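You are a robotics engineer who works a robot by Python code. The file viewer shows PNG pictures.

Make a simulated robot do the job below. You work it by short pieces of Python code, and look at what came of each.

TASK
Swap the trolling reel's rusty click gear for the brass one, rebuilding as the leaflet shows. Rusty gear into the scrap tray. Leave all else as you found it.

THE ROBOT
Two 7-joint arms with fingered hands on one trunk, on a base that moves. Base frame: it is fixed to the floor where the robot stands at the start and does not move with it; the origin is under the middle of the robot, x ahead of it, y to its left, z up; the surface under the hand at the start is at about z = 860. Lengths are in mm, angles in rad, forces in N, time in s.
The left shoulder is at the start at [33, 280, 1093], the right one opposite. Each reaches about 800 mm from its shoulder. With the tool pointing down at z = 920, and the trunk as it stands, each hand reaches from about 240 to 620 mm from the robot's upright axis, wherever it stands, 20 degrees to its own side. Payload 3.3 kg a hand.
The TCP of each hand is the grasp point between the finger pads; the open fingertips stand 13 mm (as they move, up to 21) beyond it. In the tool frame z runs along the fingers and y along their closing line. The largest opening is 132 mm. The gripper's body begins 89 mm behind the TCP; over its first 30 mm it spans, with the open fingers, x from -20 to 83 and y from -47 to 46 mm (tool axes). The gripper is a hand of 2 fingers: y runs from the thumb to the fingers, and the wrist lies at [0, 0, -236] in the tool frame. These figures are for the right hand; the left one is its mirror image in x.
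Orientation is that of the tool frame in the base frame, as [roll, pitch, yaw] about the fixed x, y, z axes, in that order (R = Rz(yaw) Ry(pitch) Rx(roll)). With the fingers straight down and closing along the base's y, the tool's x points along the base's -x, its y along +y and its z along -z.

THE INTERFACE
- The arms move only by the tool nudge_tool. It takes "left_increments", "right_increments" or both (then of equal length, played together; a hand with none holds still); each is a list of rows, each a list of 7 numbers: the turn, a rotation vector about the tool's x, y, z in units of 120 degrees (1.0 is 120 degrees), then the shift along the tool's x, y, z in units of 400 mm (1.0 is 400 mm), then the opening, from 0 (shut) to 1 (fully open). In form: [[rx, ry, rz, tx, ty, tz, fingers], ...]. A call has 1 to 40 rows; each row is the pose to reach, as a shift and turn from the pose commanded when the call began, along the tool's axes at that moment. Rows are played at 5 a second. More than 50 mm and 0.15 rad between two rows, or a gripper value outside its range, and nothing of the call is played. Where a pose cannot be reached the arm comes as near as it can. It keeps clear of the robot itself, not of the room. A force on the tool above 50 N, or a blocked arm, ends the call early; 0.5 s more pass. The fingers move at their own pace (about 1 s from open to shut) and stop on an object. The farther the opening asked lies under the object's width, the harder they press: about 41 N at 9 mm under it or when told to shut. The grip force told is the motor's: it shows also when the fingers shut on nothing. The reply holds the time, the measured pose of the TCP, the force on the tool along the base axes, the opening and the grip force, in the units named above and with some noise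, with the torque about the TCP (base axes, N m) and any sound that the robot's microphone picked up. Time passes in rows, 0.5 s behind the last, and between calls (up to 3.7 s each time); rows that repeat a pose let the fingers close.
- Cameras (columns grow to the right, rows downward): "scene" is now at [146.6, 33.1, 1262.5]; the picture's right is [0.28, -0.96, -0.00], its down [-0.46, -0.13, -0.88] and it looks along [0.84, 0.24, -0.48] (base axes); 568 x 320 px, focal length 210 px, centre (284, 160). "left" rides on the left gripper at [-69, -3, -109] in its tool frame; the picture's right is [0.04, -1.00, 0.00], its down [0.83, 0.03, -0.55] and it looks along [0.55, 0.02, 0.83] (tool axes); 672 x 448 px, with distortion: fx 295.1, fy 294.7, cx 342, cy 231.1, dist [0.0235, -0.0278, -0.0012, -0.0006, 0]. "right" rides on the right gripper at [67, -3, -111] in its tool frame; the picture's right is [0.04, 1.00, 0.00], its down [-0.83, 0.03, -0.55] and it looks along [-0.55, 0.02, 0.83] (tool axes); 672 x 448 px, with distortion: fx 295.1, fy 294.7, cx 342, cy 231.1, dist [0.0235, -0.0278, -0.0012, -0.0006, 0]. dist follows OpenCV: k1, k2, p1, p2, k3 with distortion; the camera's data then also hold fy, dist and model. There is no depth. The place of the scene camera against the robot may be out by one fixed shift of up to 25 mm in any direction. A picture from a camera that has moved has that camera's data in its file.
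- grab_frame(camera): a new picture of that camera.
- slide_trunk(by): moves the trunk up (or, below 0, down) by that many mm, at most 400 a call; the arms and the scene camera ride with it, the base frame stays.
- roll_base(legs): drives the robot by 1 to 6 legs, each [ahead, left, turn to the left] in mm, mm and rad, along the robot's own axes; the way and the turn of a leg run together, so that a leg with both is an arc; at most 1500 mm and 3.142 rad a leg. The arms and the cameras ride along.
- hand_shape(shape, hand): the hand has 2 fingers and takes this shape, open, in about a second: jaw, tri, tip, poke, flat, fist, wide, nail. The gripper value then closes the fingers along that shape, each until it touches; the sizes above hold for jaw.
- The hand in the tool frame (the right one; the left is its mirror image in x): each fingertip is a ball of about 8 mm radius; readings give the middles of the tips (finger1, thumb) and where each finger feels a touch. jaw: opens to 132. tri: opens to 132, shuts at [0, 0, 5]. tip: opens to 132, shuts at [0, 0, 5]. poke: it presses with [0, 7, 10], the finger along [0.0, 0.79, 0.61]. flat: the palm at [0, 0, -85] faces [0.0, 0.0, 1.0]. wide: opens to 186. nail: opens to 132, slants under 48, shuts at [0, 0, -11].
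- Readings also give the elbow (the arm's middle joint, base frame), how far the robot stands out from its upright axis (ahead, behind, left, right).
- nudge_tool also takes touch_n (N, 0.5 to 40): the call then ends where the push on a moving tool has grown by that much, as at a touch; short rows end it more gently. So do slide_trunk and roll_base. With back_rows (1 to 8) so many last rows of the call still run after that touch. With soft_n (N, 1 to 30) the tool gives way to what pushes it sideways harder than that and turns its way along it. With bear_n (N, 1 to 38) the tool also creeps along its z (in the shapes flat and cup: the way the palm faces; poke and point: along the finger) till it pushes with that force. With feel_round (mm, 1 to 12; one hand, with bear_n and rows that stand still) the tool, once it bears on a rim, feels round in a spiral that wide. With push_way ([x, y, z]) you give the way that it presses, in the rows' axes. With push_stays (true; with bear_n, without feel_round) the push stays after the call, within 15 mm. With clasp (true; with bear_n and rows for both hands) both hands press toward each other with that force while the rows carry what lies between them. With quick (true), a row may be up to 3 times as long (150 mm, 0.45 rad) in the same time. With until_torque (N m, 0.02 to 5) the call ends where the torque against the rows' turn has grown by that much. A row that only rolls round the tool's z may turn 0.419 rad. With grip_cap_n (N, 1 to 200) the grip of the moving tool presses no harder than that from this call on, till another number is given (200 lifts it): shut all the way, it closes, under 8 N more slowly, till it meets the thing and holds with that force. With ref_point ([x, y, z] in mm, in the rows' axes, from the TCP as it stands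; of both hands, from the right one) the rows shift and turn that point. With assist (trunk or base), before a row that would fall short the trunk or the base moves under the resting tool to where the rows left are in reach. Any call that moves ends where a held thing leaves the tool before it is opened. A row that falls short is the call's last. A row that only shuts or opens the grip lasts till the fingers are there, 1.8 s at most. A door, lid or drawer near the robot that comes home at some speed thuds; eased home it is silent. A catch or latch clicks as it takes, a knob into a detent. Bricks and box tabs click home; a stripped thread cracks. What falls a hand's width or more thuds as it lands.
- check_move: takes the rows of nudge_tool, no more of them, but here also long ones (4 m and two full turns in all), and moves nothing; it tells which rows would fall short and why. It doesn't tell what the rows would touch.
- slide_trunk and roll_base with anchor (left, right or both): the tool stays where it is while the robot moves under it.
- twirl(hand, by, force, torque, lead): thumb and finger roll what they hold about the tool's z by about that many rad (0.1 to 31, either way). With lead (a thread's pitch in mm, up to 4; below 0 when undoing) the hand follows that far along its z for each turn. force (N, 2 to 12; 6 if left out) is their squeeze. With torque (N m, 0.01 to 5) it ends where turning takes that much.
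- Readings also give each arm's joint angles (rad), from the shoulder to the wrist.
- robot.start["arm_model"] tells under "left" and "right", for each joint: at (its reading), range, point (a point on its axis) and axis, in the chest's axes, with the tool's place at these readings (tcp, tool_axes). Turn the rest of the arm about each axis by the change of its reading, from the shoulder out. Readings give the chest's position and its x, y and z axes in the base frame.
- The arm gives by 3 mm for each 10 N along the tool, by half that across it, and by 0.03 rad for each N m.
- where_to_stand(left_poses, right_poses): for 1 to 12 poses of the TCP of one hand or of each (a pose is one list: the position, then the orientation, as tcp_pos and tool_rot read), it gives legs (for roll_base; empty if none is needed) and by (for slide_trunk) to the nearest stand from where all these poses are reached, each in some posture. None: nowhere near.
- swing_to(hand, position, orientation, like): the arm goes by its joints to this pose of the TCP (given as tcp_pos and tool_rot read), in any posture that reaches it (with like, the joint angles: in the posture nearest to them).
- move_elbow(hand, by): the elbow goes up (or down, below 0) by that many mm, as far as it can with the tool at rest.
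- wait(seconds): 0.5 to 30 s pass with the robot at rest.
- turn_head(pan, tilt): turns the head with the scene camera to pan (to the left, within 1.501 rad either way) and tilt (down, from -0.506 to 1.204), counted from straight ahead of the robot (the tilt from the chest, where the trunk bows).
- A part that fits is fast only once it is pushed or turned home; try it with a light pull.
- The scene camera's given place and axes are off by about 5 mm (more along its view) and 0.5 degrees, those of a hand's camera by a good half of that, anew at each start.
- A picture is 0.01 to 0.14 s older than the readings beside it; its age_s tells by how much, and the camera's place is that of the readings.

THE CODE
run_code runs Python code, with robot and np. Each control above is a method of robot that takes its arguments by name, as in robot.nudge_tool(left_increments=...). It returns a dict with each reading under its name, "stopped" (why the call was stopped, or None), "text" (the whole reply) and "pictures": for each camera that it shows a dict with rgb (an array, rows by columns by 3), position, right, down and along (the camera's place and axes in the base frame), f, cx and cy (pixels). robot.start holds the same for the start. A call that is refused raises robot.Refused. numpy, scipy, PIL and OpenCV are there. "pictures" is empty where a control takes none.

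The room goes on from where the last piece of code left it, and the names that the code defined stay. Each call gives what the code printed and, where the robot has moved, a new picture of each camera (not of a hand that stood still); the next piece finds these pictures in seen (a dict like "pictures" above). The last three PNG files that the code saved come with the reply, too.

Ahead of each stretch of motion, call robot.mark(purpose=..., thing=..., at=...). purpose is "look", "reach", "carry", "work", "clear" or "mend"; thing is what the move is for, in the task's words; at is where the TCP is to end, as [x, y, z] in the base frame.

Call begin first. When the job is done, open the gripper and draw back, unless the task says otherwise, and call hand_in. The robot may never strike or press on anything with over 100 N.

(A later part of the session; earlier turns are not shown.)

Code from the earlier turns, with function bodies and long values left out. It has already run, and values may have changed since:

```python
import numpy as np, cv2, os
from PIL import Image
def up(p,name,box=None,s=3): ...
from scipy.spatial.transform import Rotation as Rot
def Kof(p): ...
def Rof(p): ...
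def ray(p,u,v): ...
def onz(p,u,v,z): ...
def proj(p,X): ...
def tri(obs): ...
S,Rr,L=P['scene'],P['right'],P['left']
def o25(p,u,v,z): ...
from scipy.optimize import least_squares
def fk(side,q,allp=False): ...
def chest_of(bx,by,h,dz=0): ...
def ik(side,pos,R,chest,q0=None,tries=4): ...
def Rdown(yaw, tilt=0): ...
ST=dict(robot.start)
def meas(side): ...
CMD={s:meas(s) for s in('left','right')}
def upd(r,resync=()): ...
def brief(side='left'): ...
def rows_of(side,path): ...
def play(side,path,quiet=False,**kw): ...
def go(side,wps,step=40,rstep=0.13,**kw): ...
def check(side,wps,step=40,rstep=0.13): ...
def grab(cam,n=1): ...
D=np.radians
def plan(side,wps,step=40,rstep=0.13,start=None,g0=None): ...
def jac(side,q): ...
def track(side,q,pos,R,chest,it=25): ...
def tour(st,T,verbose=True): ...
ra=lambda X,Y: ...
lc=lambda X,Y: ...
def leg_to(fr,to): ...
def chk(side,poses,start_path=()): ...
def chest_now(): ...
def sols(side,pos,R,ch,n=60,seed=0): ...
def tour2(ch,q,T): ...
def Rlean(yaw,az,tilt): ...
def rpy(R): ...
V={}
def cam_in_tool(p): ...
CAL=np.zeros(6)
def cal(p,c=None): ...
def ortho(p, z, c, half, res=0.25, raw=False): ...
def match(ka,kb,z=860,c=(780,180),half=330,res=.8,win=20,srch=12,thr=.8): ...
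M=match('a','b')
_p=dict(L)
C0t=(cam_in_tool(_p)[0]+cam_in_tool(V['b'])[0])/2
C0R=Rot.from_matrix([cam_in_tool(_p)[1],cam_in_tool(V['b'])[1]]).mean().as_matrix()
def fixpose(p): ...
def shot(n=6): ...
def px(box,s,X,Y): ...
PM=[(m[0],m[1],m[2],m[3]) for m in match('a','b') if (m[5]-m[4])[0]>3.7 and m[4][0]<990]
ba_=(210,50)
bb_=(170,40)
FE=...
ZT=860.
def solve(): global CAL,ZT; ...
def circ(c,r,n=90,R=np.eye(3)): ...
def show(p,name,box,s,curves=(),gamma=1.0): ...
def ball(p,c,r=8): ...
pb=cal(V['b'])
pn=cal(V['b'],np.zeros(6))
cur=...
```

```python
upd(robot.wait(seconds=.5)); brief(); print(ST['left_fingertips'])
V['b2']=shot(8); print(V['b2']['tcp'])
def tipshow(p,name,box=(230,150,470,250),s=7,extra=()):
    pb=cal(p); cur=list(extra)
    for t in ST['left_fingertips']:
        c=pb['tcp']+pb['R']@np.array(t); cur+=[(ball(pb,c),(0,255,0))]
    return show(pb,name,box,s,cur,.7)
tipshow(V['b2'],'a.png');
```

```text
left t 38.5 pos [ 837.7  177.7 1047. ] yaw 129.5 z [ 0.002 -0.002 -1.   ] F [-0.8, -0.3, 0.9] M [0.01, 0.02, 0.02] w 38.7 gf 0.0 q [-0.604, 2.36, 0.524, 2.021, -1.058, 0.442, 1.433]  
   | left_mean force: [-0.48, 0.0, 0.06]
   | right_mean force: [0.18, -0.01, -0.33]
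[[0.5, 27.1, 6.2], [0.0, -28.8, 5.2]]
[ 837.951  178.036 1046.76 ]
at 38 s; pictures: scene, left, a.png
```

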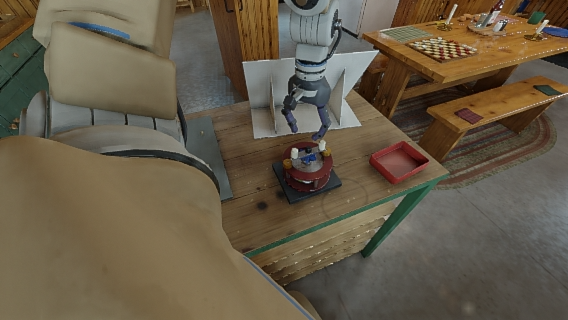

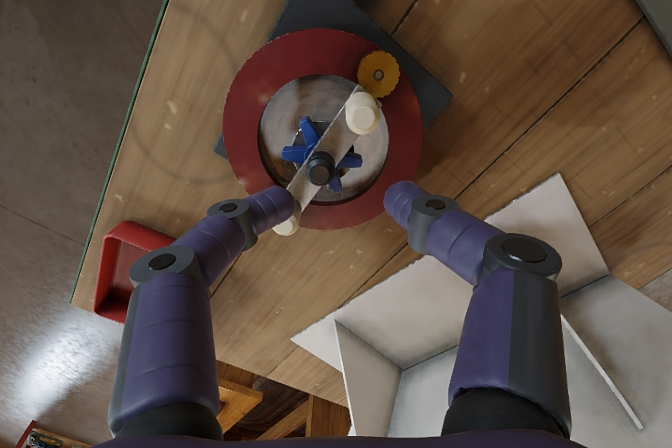

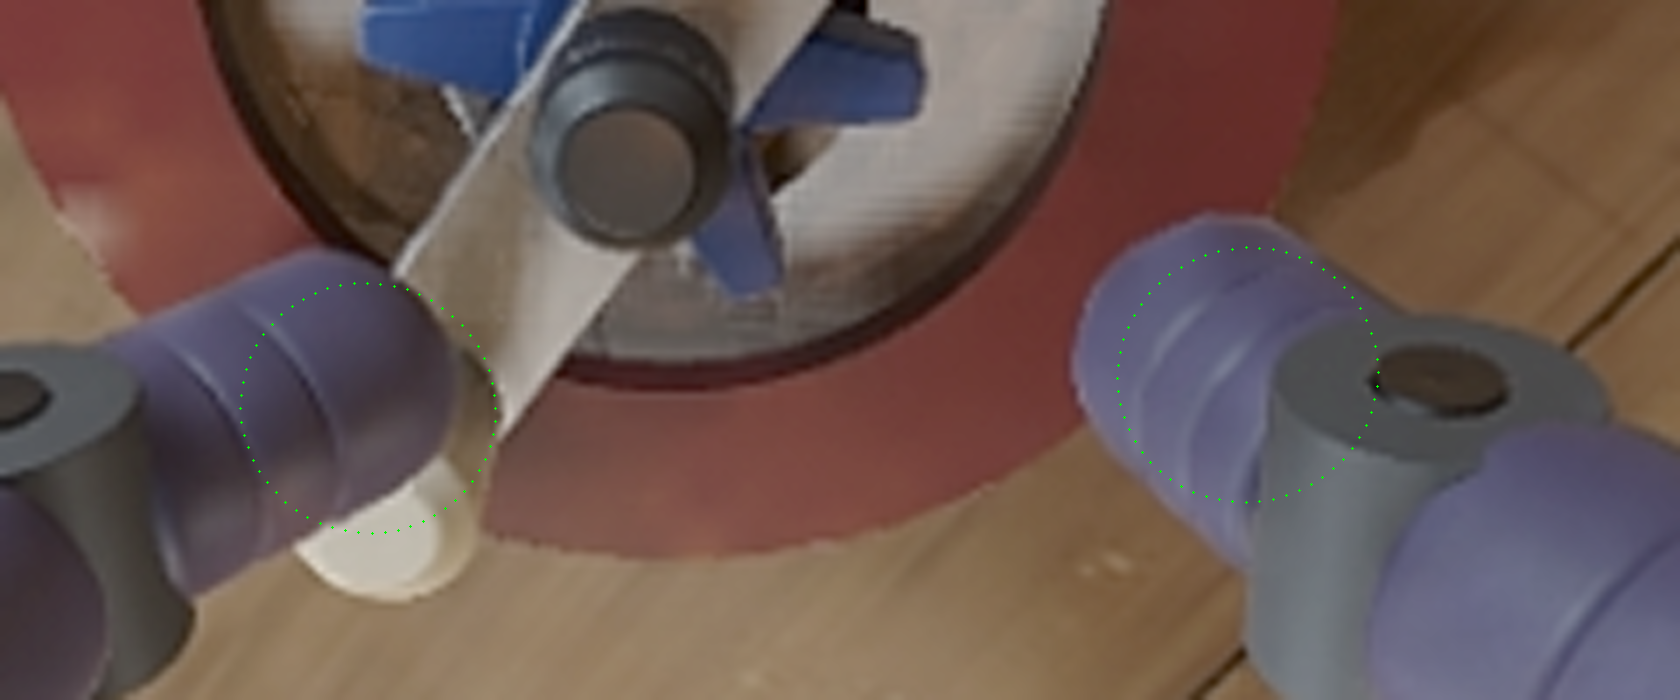

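```python
pa=cal(V['a']); cur=[(ball(pa,pa['tcp']+pa['R']@np.array(t)),(0,255,0)) for t in [[0.4,74.6,5.2],[-0.2,-75,5.5]]]
i1=show(pa,None,(135,170,215,250),10,cur,.7); i2=show(pa,None,(470,160,550,240),10,cur,.7)
Image.fromarray(np.hstack([i1,i2])).save('a.png')
```

```text
at 38 s; pictures: a.png
```

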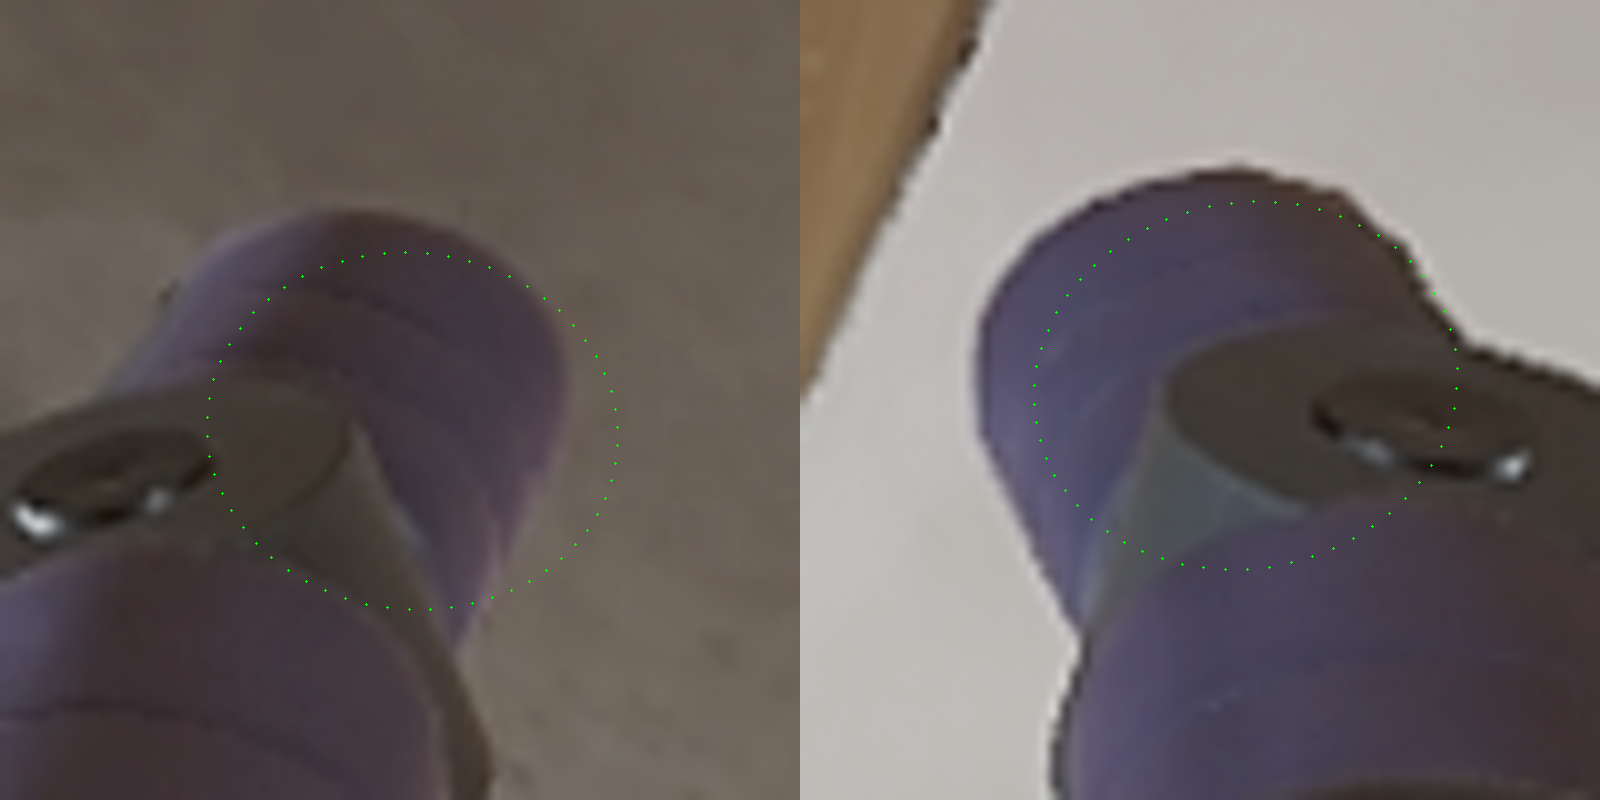

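```python
TIPS=[((0.1,27.3,5.6),[px((230,150),7,*q) for q in[(325,250),(400,278),(440,325),(455,375),(440,440),(400,478)]]),
((0,-28.6,5.2),[px((230,150),7,*q) for q in[(1230,214),(1150,238),(1095,295),(1075,355),(1095,420)]]),
((0.2,74.6,5.2),[px((135,170),10,*q) for q in[(345,208),(450,232),(530,295),(568,385),(225,240)]]),
((0,-75,5.4),[px((470,160),10,*q) for q in[(440,165),(300,200),(210,275),(175,365),(545,192)]])]
PM=[(m[0],m[1],m[2],m[3]) for m in match('a','b2') if np.linalg.norm(m[5]-m[4])<2 and 735<m[4][0]<990]; print(len(PM))
def solve(verbose=True):
    global CAL,ZT
    def f(x,parts=False):
        c=np.r_[x[:3],x[3:6]/1000]; W={k:cal(V[k],c) for k in V}; r=[];r2=[];r3=[]
        for ka,ua,kb,ub,*zz in PM:
            r+=list((proj(W[kb],onz(W[ka],*ua,x[6]+(x[8] if zz else 0)))[0]-ub)/.4)
        for nm,ob in FE.items():
            X,_=tri([(W[k],*u) for k,u in ob])
            for k,u in ob: r2+=list((proj(W[k],X)[0]-u)/.3)
        p=W['a']
        for t,us in TIPS:
            cc=p['tcp']+p['R']@np.array(t)
            for u in us: r3.append((np.linalg.norm(np.cross(cc-p['position'],ray(p,*u)))-x[7])/.5)
        if parts: return r,r2,r3
        return np.r_[r,r2,r3,x[:3]/2.5,x[3:6]/5,(x[6]-860)/2,(x[7]-8.2)/.4,(x[8]-5)/3]
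    s=least_squares(f,np.r_[CAL[:3],CAL[3:]*1000,ZT,8.2,5],loss='soft_l1'); CAL=np.r_[s.x[:3],s.x[3:6]/1000]; ZT=s.x[6]
    print('cal',s.x,'\nsd',np.sqrt(np.diag(np.linalg.inv(s.jac.T@s.jac))),'rms',[round(float(np.sqrt(np.mean(np.square(a)))),2) for a in f(s.x,True)])
    if verbose:
      for nm,ob in FE.items():
        X,e=tri([(cal(V[k]),*u) for k,u in ob]); print(nm,X,np.round(e,2))
solve()
tipshow(V['b2'],'a.png');
```

```text
21
cal [  7.612  -2.16   -1.616  -0.984  -2.909   0.612 861.313   8.162   5.   ] 
sd [0.339 0.33  0.554 0.899 1.644 2.3   1.373 0.186 3.   ] rms [0.62, 1.12, 0.55]
cap [843.576 190.35  994.593] [0.31 0.31]
knobN [ 844.213  149.072 1000.749] [0.03 0.03]
knobF [ 842.937  229.46  1001.646] [0.61 0.61]
stud [844.725 130.797 959.841] [0.08 0.08]
bc [771.397 105.942 879.354] [0.01 0.01]
bc2 [916.316 274.655 881.155] [0.72 0.72]
at 38 s; pictures: a.png
```

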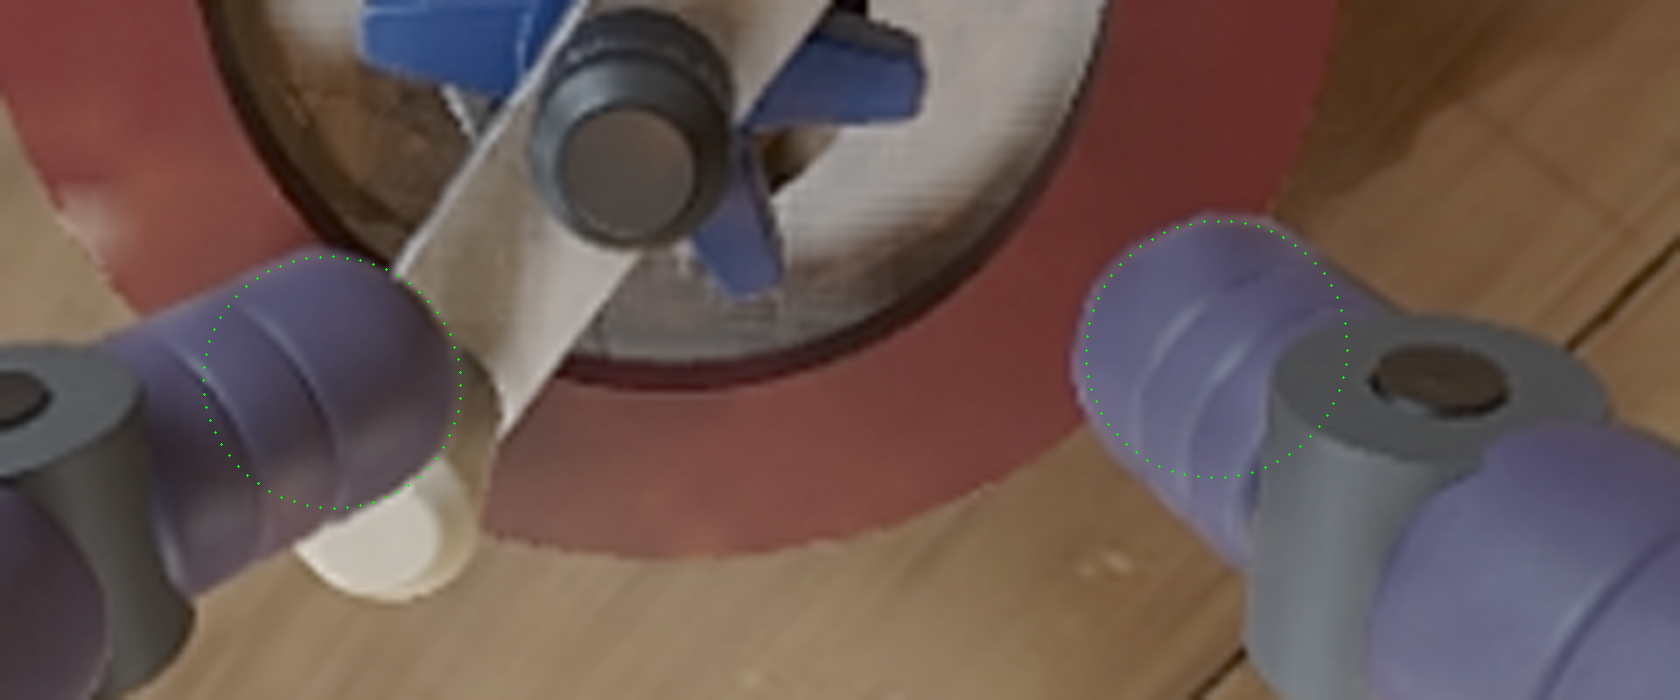

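```python
def sync():
    p=shot(1); CMD['left']=(p['tcp'].copy(),p['R'].copy()); return p
def mv(wps,step=40,rstep=.13,resync=True,**kw):
    if resync: sync()
    r=go('left',wps,step,rstep,**kw); p=shot(1)
    print('   cam-tcp',p['tcp'].round(2),'yaw %.2f'%np.degrees(np.arctan2(p['R'][1,0],p['R'][0,0])),'lean',(p['R'][:2,2]*1000).round(1),'tips',ST['left_fingertips'])
    return r
R90=Rdown(D(90)); G=lambda mm: mm/132
robot.mark(purpose="reach",thing="cap",at=[843.6,190.3,991])
mv([dict(p=[843.6,190.3,1020],R=R90,g=G(32)),dict(p=[843.6,190.3,1000],n=2)])
V['c']=shot(8); pc=cal(V['c'])
tipshow(V['c'],'a.png',(230,70,450,290),6,[(circ((843.6,190.3,994.6),5.2),(255,255,0)),(circ((843.6,190.3,978),8),(255,0,0))]);
```

```text
left t 41.0 pos [846.8 190.8 998.2] yaw 90.4 z [ 0.001  0.004 -1.   ] F [0.5, -0.6, -0.6] M [0.02, -0.02, 0.01] w 31.9 gf 0.2 q [-0.756, 2.402, 0.497, 2.004, -0.927, 0.325, 0.798]  
   | left joints allow a turn about the tool's z of: [3.84, -2.269]
   cam-tcp [844.39 191.7  998.16] yaw 90.46 lean [-0.9  1.9] tips [[0.0, 24.8, 4.8], [0.5, -24.5, 4.3]]
at 41 s; pictures: scene, left, a.png
```

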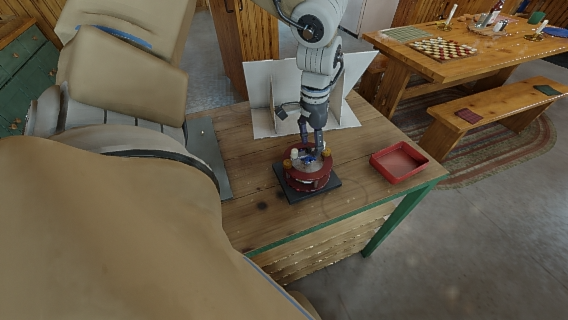

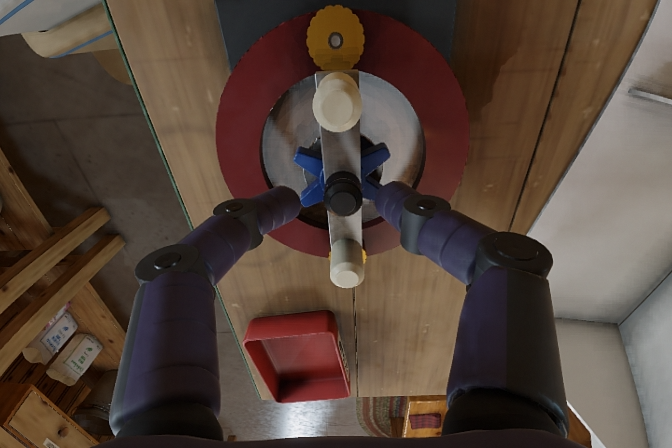

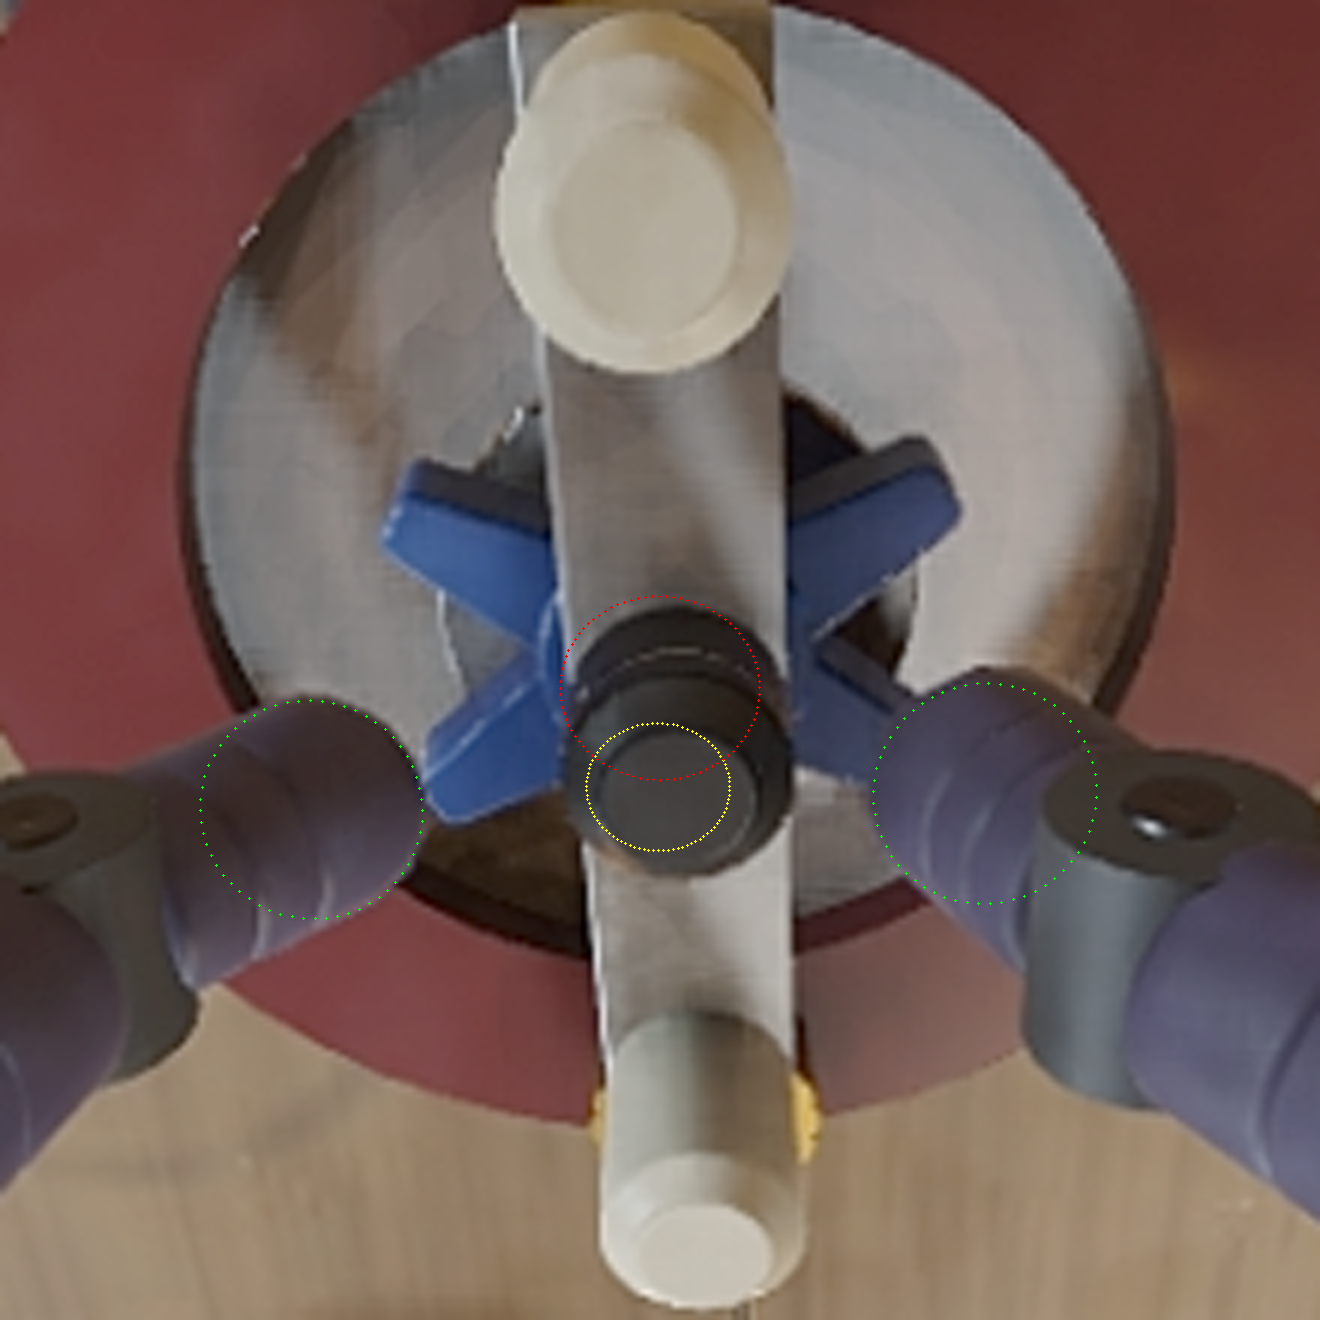

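```python
upd(robot.wait(seconds=.6)); brief(); V['c']=shot(8); print(V['c']['tcp'],V['c']['pos_sd'] if 'pos_sd' in V['c'] else '')
tipshow(V['c'],'a.png',(230,10,450,300),5,[(circ((843.6,190.3,994.6),5.2),(255,255,0)),(circ((843.6,190.3,978),8),(255,0,0))]);
```

```text
left t 41.6 pos [846.8 190.8 998.2] yaw 90.4 z [ 0.001  0.004 -1.   ] F [0.4, 0.4, -0.1] M [-0.01, -0.01, 0.0] w 31.9 gf 0.0 q [-0.756, 2.402, 0.497, 2.004, -0.927, 0.325, 0.798]  
   | left_mean force: [0.27, -0.11, 0.21]
   | right_mean force: [0.01, 0.11, -0.08]
[844.369 191.698 998.258]
at 42 s; pictures: scene, a.png
```

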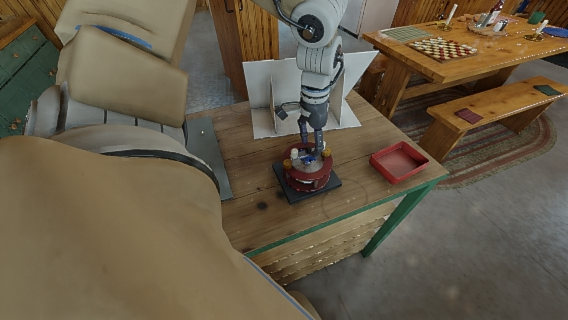

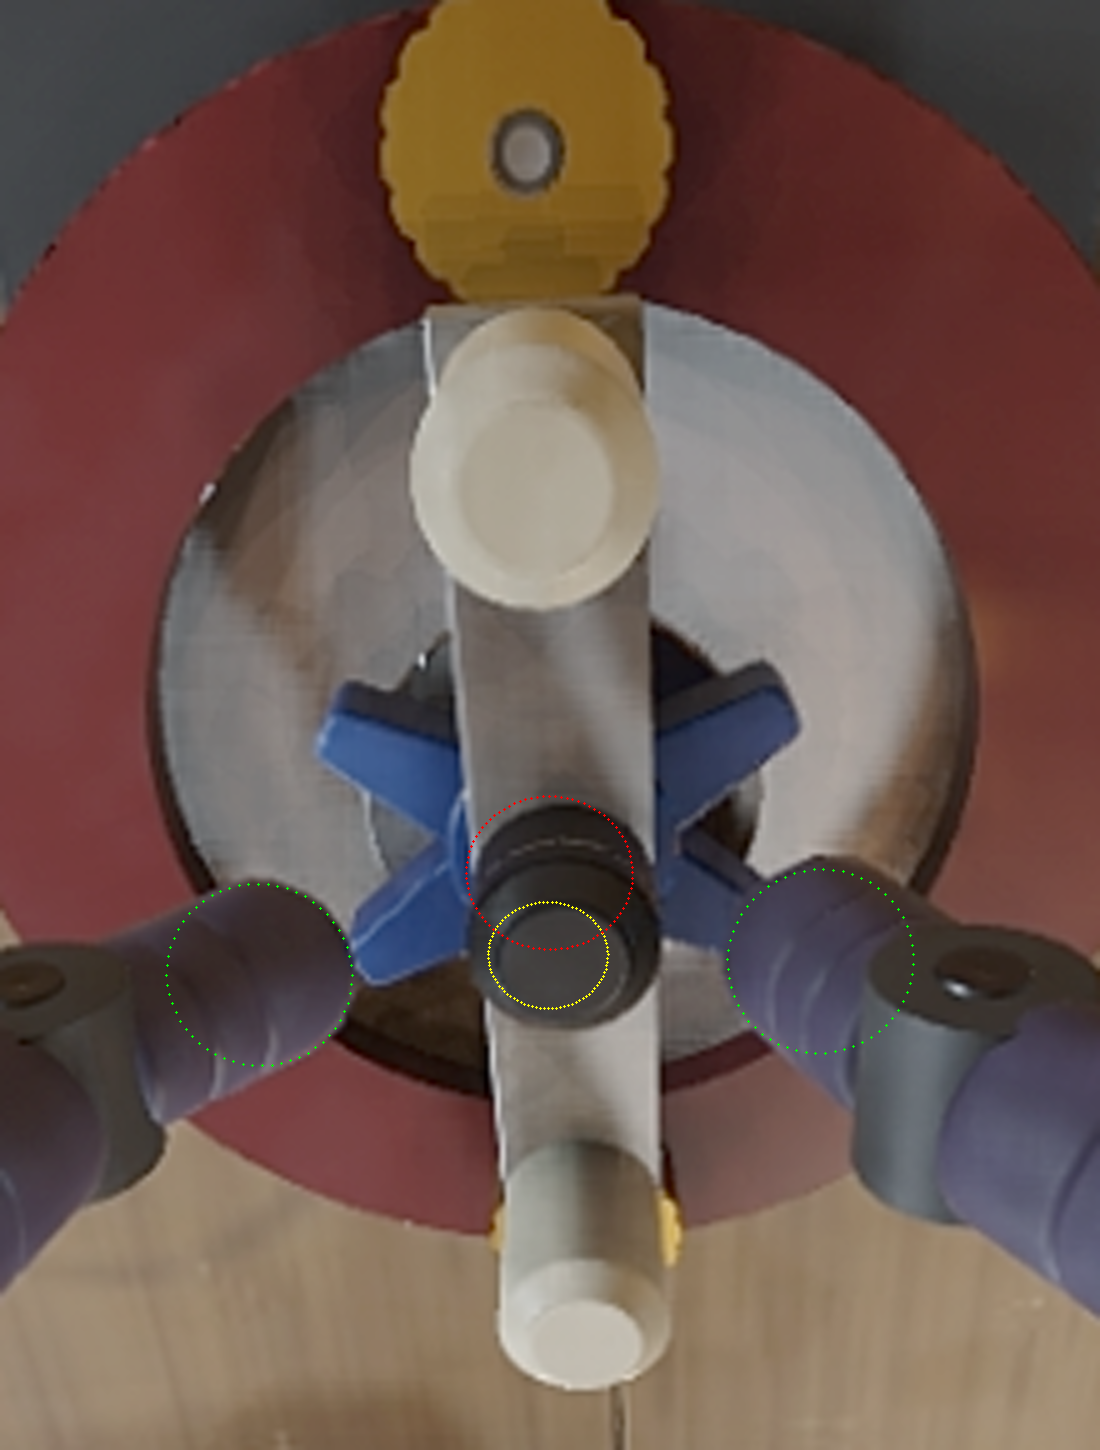

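```python
V['a']['rd']=(np.array([837.2,150.2,1129.8]),np.array([0.002,-0.003]),90.2)
V['b2']['rd']=(np.array([837.7,177.85,1046.9]),np.array([0.001,-0.0015]),129.6)
V['c']['rd']=(np.array([846.8,190.8,998.2]),np.array([0.001,0.004]),90.4)
for k in('a','b2','c'): print(k,V[k]['tcp'],V[k]['R'][:2,2]*1000,np.degrees(np.arctan2(V[k]['R'][1,0],V[k]['R'][0,0])),V[k]['rd'])
for ka,kb in[('a','c'),('b2','c'),('a','b2')]:
    M=[m for m in match(ka,kb,z=861.3) if np.linalg.norm(m[5]-m[4])<5 and 735<m[4][0]<990]
    print(ka,kb,len(M)); print(np.array([np.r_[m[4][:2],(m[5]-m[4])[:2]] for m in M]).round(1).tolist())
print(ST['text'])
```

```text
a [ 838.113  150.455 1130.649] [ 1.928 -1.3  ] 90.36022152076963 (array([ 837.2,  150.2, 1129.8]), array([ 0.002, -0.003]), 90.2)
b2 [ 837.951  178.036 1046.76 ] [ 2.248 -1.466] 129.56862945067755 (array([ 837.7 ,  177.85, 1046.9 ]), array([ 0.001, -0.002]), 129.6)
c [844.369 191.698 998.258] [-1.146  1.819] 90.45047887916576 (array([846.8, 190.8, 998.2]), array([0.001, 0.004]), 90.4)
a c 18
[[745.6, 455.2, -0.5, -0.9], [896.8, 187.2, 4.7, -0.7], [975.2, 174.4, -2.1, 0.7], [980.0, 397.6, -2.2, -1.1], [869.6, 408.0, -1.5, -0.4], [744.0, 441.6, -0.5, -0.9], [809.6, 473.6, -1.0, -1.1], [784.0, 387.2, -0.9, -0.5], [917.6, 390.4, -1.7, -1.1], [925.6, 334.4, -1.9, 0.4], [965.6, 424.8, -1.8, -0.7], [952.8, 408.0, -2.1, -0.6], [960.8, 138.4, -2.1, 0.9], [883.2, 407.2, -1.8, -0.4], [874.4, 418.4, -1.5, -0.4], [978.4, 140.8, -2.1, 0.9], [907.2, 365.6, -1.5, -1.8], [856.8, 412.0, -1.4, -0.4]]
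b2 c 12
[[746.4, 456.0, -1.0, -1.2], [980.8, 398.4, -2.6, -1.1], [809.6, 476.0, -1.3, -1.7], [917.6, 387.2, -1.9, -0.9], [744.8, 441.6, -1.0, -1.3], [792.0, 387.2, -1.3, -0.7], [961.6, 419.2, -2.2, -1.1], [952.8, 408.0, -2.3, -1.1], [924.8, 335.2, -1.8, 0.1], [822.4, 434.4, -1.5, -2.4], [970.4, 428.0, -2.0, -1.0], [925.6, 376.8, -2.0, -1.0]]
a b2 21
[[745.6, 455.2, 0.6, 0.3], [964.8, 289.6, -0.2, 0.0], [972.8, 268.0, -0.2, -0.1], [980.0, 397.6, 0.3, 0.2], [751.2, 324.0, 0.3, 0.1], [744.0, 441.6, 0.6, 0.3], [809.6, 473.6, 0.3, 0.6], [745.6, 307.2, 0.2, 0.1], [784.0, 387.2, 0.4, 0.1], [743.2, 350.4, 0.4, -0.1], [925.6, 334.4, -0.0, 0.1], [965.6, 424.8, 0.2, 0.3], [952.8, 408.0, 0.1, 0.5], [940.0, 338.4, -0.0, 0.2], [956.0, 257.6, -0.2, -0.1], [754.4, 103.2, -0.1, -0.7], [970.4, 333.6, 0.1, 0.2], [972.0, 322.4, 0.0, 0.2], [784.0, 100.0, 0.1, -0.4], [912.0, 316.0, -0.1, -0.2], [934.4, 327.2, -0.0, 0.1]]
clock: 41.6
left_tcp_pos: [846.8, 190.8, 998.2]
left_tool_rot: [3.141, -0.004, 1.578]
left_wrist_force: [0.4, 0.4, -0.1]
left_mean force: [0.27, -0.11, 0.21]
left_moment: [-0.01, -0.01, 0.0]
left_gripper_width: 31.9
left_finger_force: 0.0
left_shape: jaw
left_fingertips: [[0.0, 24.8, 4.8], [0.5, -24.5, 4.3]]
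left_joint angles: [-0.756, 2.402, 0.497, 2.004, -0.927, 0.325, 0.798]
left_elbow: [799.1, 11.1, 1407.0]
right_tcp_pos: [1293.4, 355.8, 1207.7]
right_tool_rot: [-3.137, -0.002, -1.302]
right_wrist_force: [-0.4, -0.6, 0.2]
right_mean force: [0.01, 0.11, -0.08]
right_moment: [-0.01, -0.03, 0.03]
right_gripper_width: 132.0
right_finger_force: 0.2
right_shape: jaw
right_fingertips: [[0.2, 74.4, 4.2], [-0.3, -73.7, 4.6]]
right_joint angles: [2.44, -0.063, -2.056, 1.21, -1.47, 0.976, 1.1]
right_elbow: [1467.9, 224.9, 1472.4]
trunk travel left (down, up): [-544.0, 217.0]
robot x, y, heading: [1304.4, -53.2, 1.844]
stands out: [445.0, 300.0, 545.0, 337.0]
chest position: [1295.7, -48.5, 1263.4]
chest axes: [[-0.2652, 0.9641, -0.0149], [-0.9642, -0.2653, -0.0015], [-0.0054, 0.014, 0.9999]]
head pan, tilt: [0.948, 0.848]
at 42 s; pictures: none, as the robot has not moved
```

```python
def at(p,box,s,X,Y,z): return onz(cal(p),*px(box,s,X,Y),z)
c=at(V['c'],(230,10),5,565,965,994.6); print(c)
robot.mark(purpose="reach",thing="cap",at=[842.2,190.5,991])
mv([dict(p=[c[0],c[1],991],R=R90,n=2),dict(g=0,n=1)])
V['capG']=shot(6); tipshow(V['capG'],'a.png',(270,130,410,270),8);
```

```text
[842.135 191.22  994.6  ]
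left t 43.7 pos [842.9 188.4 991. ] yaw 90.0 z [ 0.003 -0.001 -1.   ] F [-0.3, -2.6, -0.7] M [0.0, -0.08, 0.0] w 12.6 gf 41.1 q [-0.775, 2.396, 0.489, 1.997, -0.915, 0.311, 0.778]  
   | left joints allow a turn about the tool's z of: [3.84, -2.269]
   cam-tcp [842.37 188.67 991.27] yaw 89.94 lean [3.3 1.8] tips [[0.0, 12.8, 5.1], [0.0, -13.6, 4.3]]
at 44 s; pictures: scene, left, a.png
```

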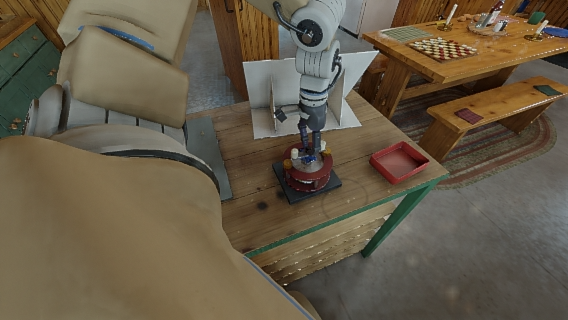

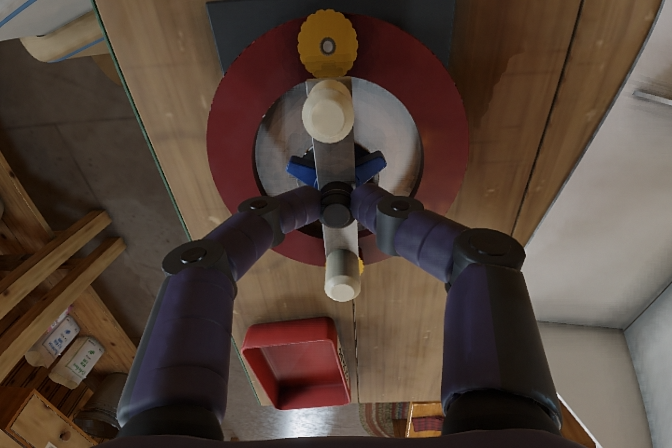

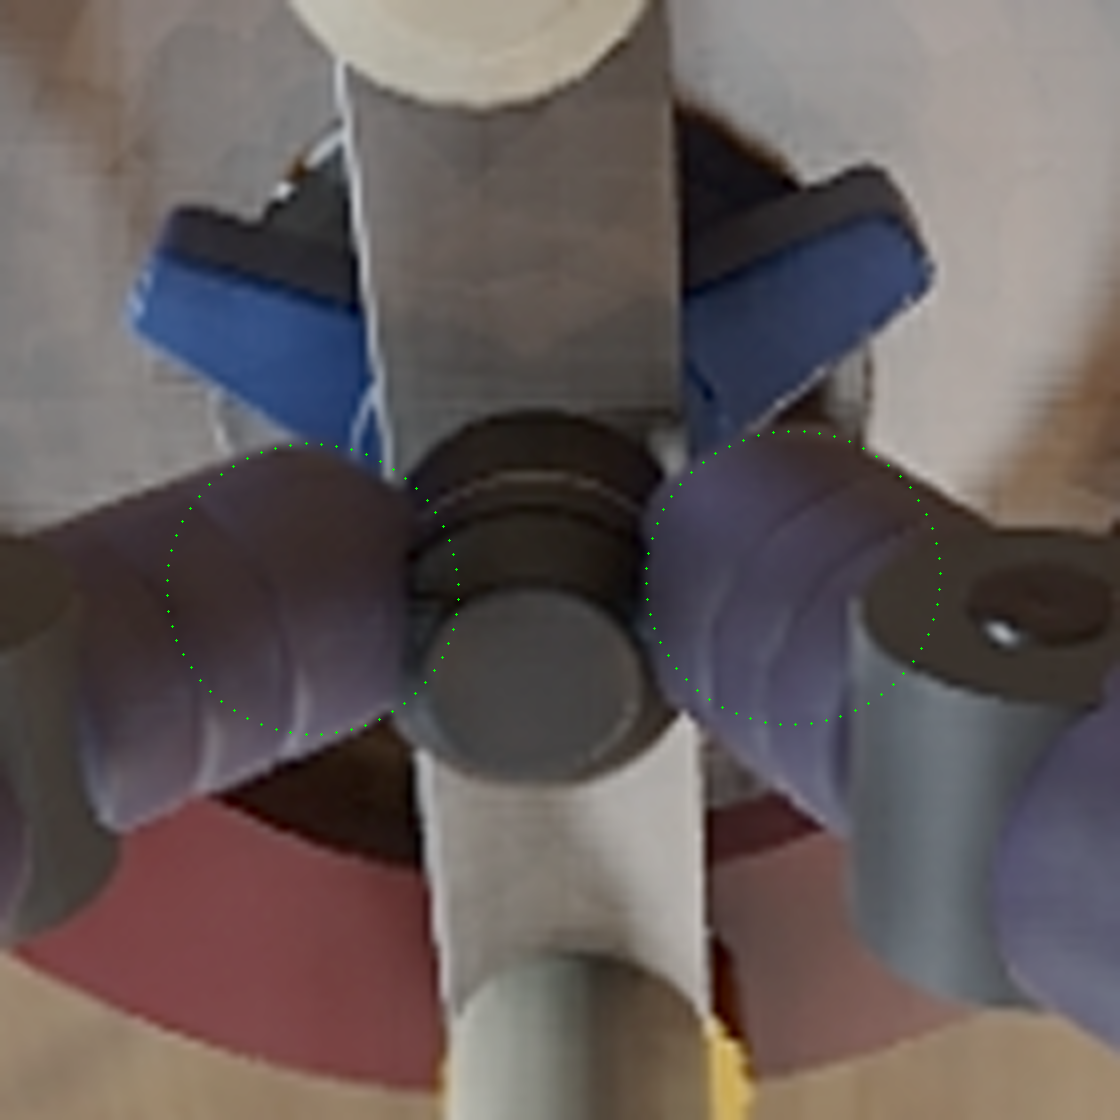

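```python
p=cal(V['capG'])
c=at(V['capG'],(270,130),8,535,683,994.6); print('cap',c,'in tool',p['R'].T@(c-p['tcp']))
for ka,kb in[('c','capG'),('a','capG')]:
    M=[m for m in match(ka,kb,z=861.3) if np.linalg.norm(m[5]-m[4])<4 and 735<m[4][0]<990]
    print(ka,kb,len(M),np.median([(m[5]-m[4])[:2] for m in M],0))
ims=[]
for k in('a','b2','c'):
    ims.append(ortho(cal(V[k]),978,(843,190),70,.25))
Image.fromarray(np.hstack(ims)).save('a.png')
```

```text
cap [842.81 190.22 994.6 ] in tool [ 1.553  0.448 -3.327]
c capG 40 [1.576 0.668]
a capG 15 [-0.294 -0.199]
at 44 s; pictures: a.png
```

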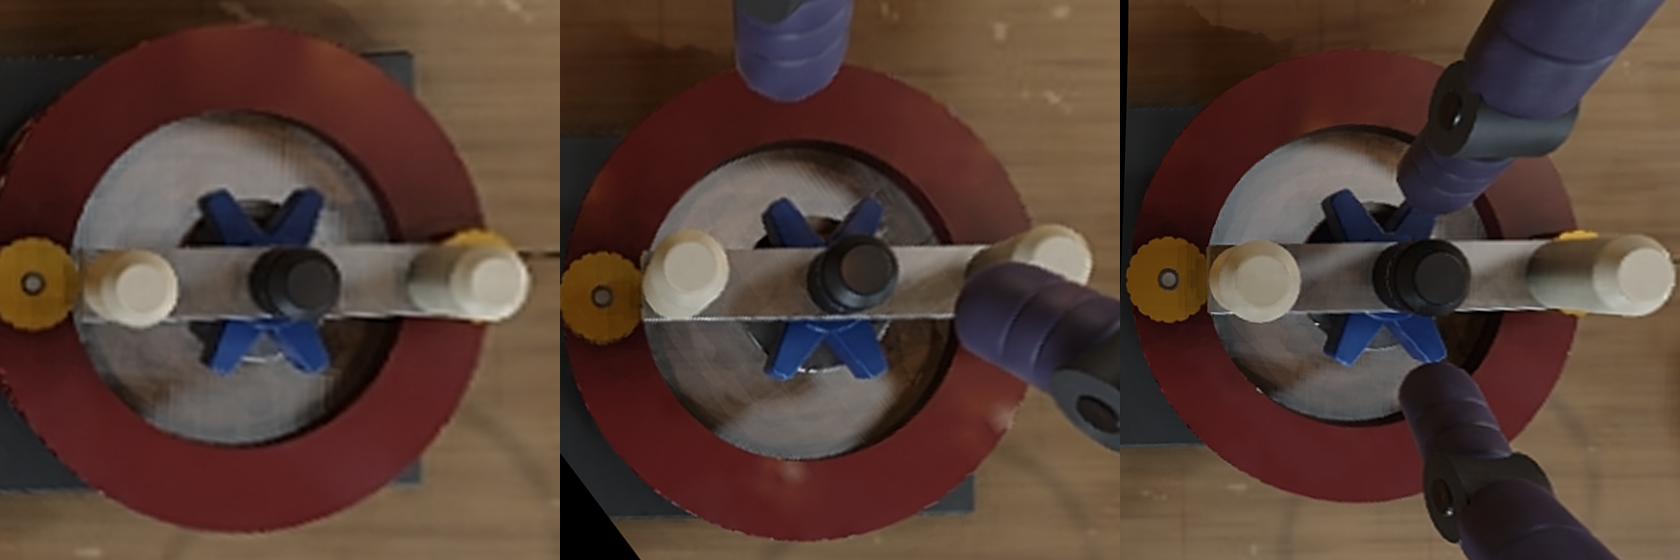

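```python
def corr(p,d):
    q=dict(p); q['tcp']=p['tcp']+d[:3]; q['R']=Rot.from_rotvec(np.array(d[3:])/1000).as_matrix()@p['R']; return q
def nrm(p,uv): return cv2.undistortPoints(np.array(uv,float).reshape(-1,1,2),Kof(p),np.array(p['dist']))[:,0]
def onzv(p,uv,z):
    n=nrm(p,uv); d=np.c_[n,np.ones(len(n))]@Rof(p).T; o=np.array(p['position']); return o+d*((z-o[2])/d[:,2])[:,None]
def tablemask(X):
    x,y=X[0],X[1]
    if x>992 or x<430 or y>600: return False
    if 750<x<940 and 85<y<330: return False
    if x<735 and y>60: return False
    if x>835 and y>380 and x<985: return False
    return True
def pairs(keys,tol=4):
    out={}
    for i,ka in enumerate(keys):
        for kb in keys[i+1:]:
            M=[m for m in match(ka,kb,z=ZT,c=(850,220),half=260,res=.6,win=18,srch=9,thr=.75) if np.linalg.norm(m[5]-m[4])<tol and tablemask(m[4])]
            if len(M)>2: out[ka,kb]=(np.array([m[1] for m in M]),np.array([m[3] for m in M]))
    return out
PR=pairs(['a','b2','c','capG']); print({k:len(v[0]) for k,v in PR.items()})
FE={'cap':[('a',px(ba_,5,632,617)),('b2',px(bb_,4,597,537)),('c',px((230,10),5,565,965)),('capG',px((270,130),8,535,683))],
'knobN':[('a',px(ba_,5,614,384)),('b2',px(bb_,4,774,310)),('c',px((230,10),5,536,487))],
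'knobF':[('a',px(ba_,5,644,829)),('b2',px(bb_,4,457,743)),('c',px((230,10),5,586,1341))],
'stud':[('a',px(ba_,5,612,214)),('b2',px(bb_,4,834,141)),('c',px((230,10),5,526,152))]}
DP={}
def solve2(keys):
    global CAL,ZT
    def f(x,parts=False):
        c=np.r_[x[:3],x[3:6]/1000]; W={k:cal(corr(V[k],x[8+6*i:14+6*i]),c) for i,k in enumerate(keys)}; r=[];r2=[];r3=[]
        for (ka,kb),(ua,ub) in PR.items(): r+=list(((proj(W[kb],onzv(W[ka],ua,x[6]))-ub)/.4).ravel())
        for nm,ob in FE.items():
            X,_=tri([(W[k],*u) for k,u in ob])
            for k,u in ob: r2+=list((proj(W[k],X)[0]-u)/.3)
        p=W[keys[0]]
        for t,us in TIPS:
            cc=p['tcp']+p['R']@np.array(t)
            for u in us: r3.append((np.linalg.norm(np.cross(cc-p['position'],ray(p,*u)))-x[7])/.5)
        if parts: return r,r2,r3
        return np.r_[r,r2,r3,x[:3]/4,x[3:6]/5,(x[6]-860)/2,(x[7]-8.2)/.4,x[8:]/np.tile([.8,.8,.5,2,2,2],len(keys))]
    s=least_squares(f,np.r_[CAL[:3],CAL[3:]*1000,ZT,8.2,np.concatenate([DP.get(k,np.zeros(6)) for k in keys])],loss='soft_l1'); CAL=np.r_[s.x[:3],s.x[3:6]/1000]; ZT=s.x[6]
    sd=np.sqrt(np.diag(np.linalg.inv(s.jac.T@s.jac)))
    print('cal',s.x[:8],'\nsd',sd[:8],'rms',[round(float(np.sqrt(np.mean(np.square(a)))),2) for a in f(s.x,True)])
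    for i,k in enumerate(keys): DP[k]=s.x[8+6*i:14+6*i]; print(k,DP[k].round(2),'tcp',(V[k]['tcp']+DP[k][:3]).round(2))
    for nm,ob in FE.items():
        X,e=tri([(cv(k),*u) for k,u in ob]); print(nm,X,np.round(e,2))
def cv(k): return cal(corr(V[k],DP.get(k,np.zeros(6))))
solve2(['a','b2','c','capG'])
```

```text
{('a', 'b2'): 14, ('a', 'c'): 13, ('a', 'capG'): 12, ('b2', 'c'): 9, ('b2', 'capG'): 8, ('c', 'capG'): 17}
cal [  6.921  -1.623  -1.634  -5.688   2.275   1.514 859.929   8.138] 
sd [0.475 0.477 0.619 3.255 3.08  2.508 1.358 0.176] rms [0.64, 0.55, 0.45]
a [-0.45 -0.25 -0.22 -0.6  -0.13 -1.57] tcp [ 837.66  150.21 1130.43]
b2 [ 0.33  0.85  0.35 -0.8   1.42  0.91] tcp [ 838.28  178.88 1047.11]
c [ 0.44 -0.99  0.31  1.76 -1.29 -0.12] tcp [844.81 190.71 998.57]
capG [-0.32  0.29 -0.48 -0.43  0.28  0.67] tcp [842.05 188.97 990.79]
cap [842.544 192.582 990.666] [0.05 0.05 0.02 0.04]
knobN [843.224 150.517 996.458] [0.14 0.04 0.18]
knobF [841.818 232.783 997.433] [0.34 0.19 0.16]
stud [843.648 131.664 956.005] [0.05 0.05 0.07]
at 44 s; pictures: none, as the robot has not moved
```

```python
def mv(wps,step=40,rstep=.13,resync=False,**kw):
    if resync: sync()
    r=go('left',wps,step,rstep,**kw); p=shot(1)
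    print('   cam-tcp',p['tcp'].round(2),'yaw %.2f'%np.degrees(np.arctan2(p['R'][1,0],p['R'][0,0])),'lean',(p['R'][:2,2]*1000).round(1),'cmd',CMD['left'][0].round(2),'tips',ST['left_fingertips'])
    return r
def cp(dx=0,dy=0,dz=0): return CMD['left'][0]+np.array([dx,dy,dz])
robot.mark(purpose="work",thing="cap",at=[842.2,190.5,1003])
mv([dict(p=cp(dz=12),n=6)],touch_n=28)
V['t']=shot(4); tipshow(V['t'],'a.png',(230,100,450,300),6);
```

```text
left t 45.2 pos [ 842.8  190.5 1003.6] yaw 89.8 z [ 0.003  0.004 -1.   ] F [0.6, -0.2, -0.5] M [0.02, -0.01, 0.0] w 12.7 gf 41.3 q [-0.737, 2.398, 0.49, 1.998, -0.934, 0.342, 0.777]  
   | left joints allow a turn about the tool's z of: [3.84, -2.269]
   | heard: pop
   cam-tcp [ 842.25  190.43 1004.56] yaw 89.97 lean [0.6 3.2] cmd [ 842.14  191.22 1003.  ] tips [[0.0, 12.8, 5.1], [-0.3, -12.9, 3.4]]
at 45 s; pictures: scene, left, a.png
```

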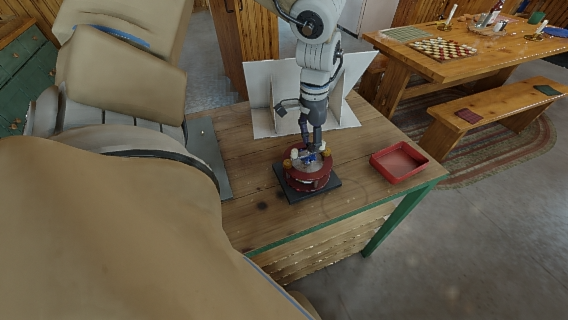

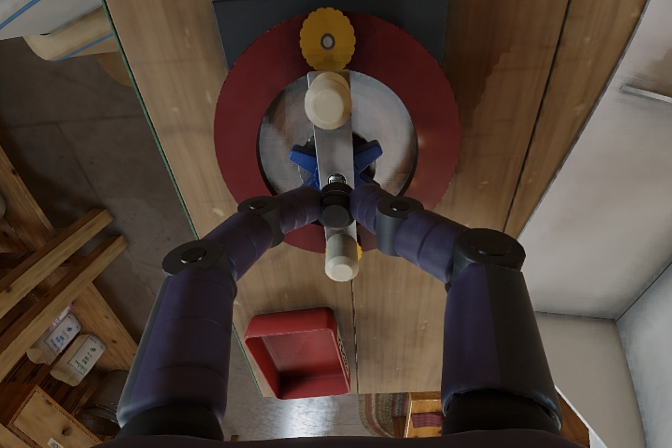

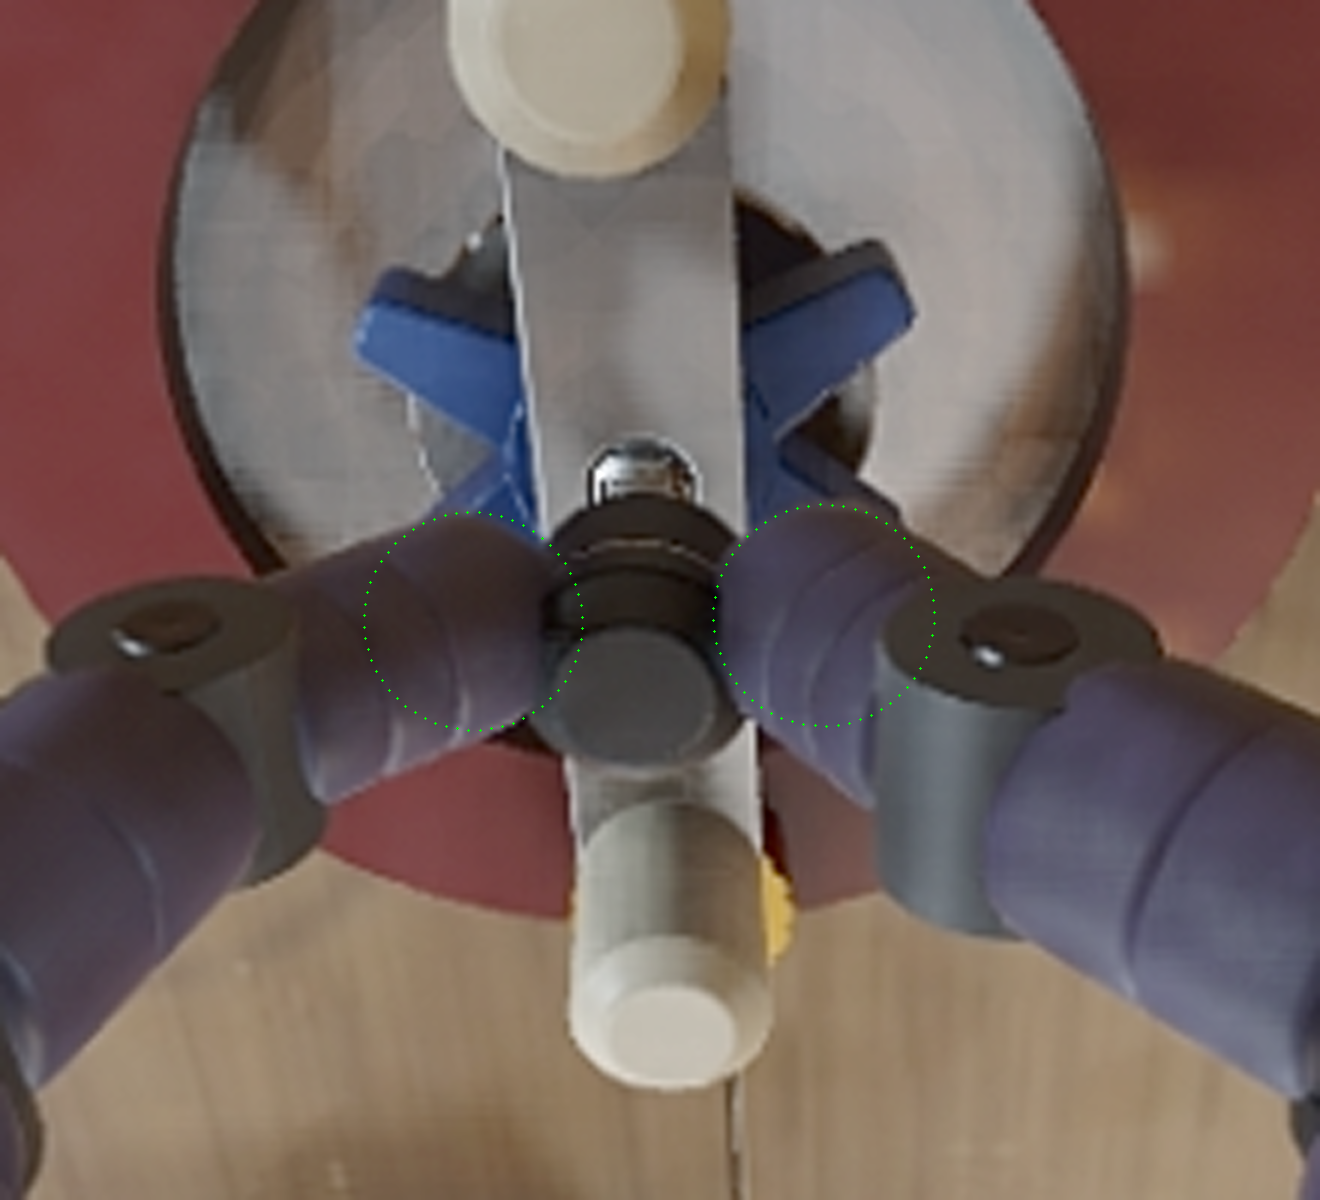

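```python
REC={}
REC['cap_on']=dict(cmd=np.array([842.14,191.22,991]))
robot.mark(purpose="carry",thing="cap",at=[640,-60,880])
mv([dict(p=cp(dz=28),n=2),dict(p=[800,120,1030]),dict(p=[700,10,975]),dict(p=[645,-55,925]),dict(p=[640,-60,900],n=2)])
V['m1']=shot(8); up(V['m1'],'a.png',None,2.5)
```

```text
left t 47.5 pos [734.9  44.7 990.4] yaw 89.7 z [ 0.009  0.004 -1.   ] F [-0.2, 0.2, -0.5] M [-0.01, -0.03, 0.02] w 0.0 gf 4.0 q [0.023, 1.936, -0.237, 2.063, -1.192, 0.223, 0.215] STOP stopped in row 10 (left hand): the held thing left the tool; the commanded pose is now the measured one
   | left joints allow a turn about the tool's z of: [3.316, -2.793]
   | heard: thud
   | stopped in row 10 (left hand): the held thing left the tool; the commanded pose is now the measured one
   cam-tcp [732.75  45.04 989.76] yaw 89.76 lean [10.3  7.1] cmd [734.9  44.7 990.4] tips [[-1.0, 5.0, 6.2], [0.4, -9.6, 4.7]]
at 50 s; pictures: scene, left, a.png
```

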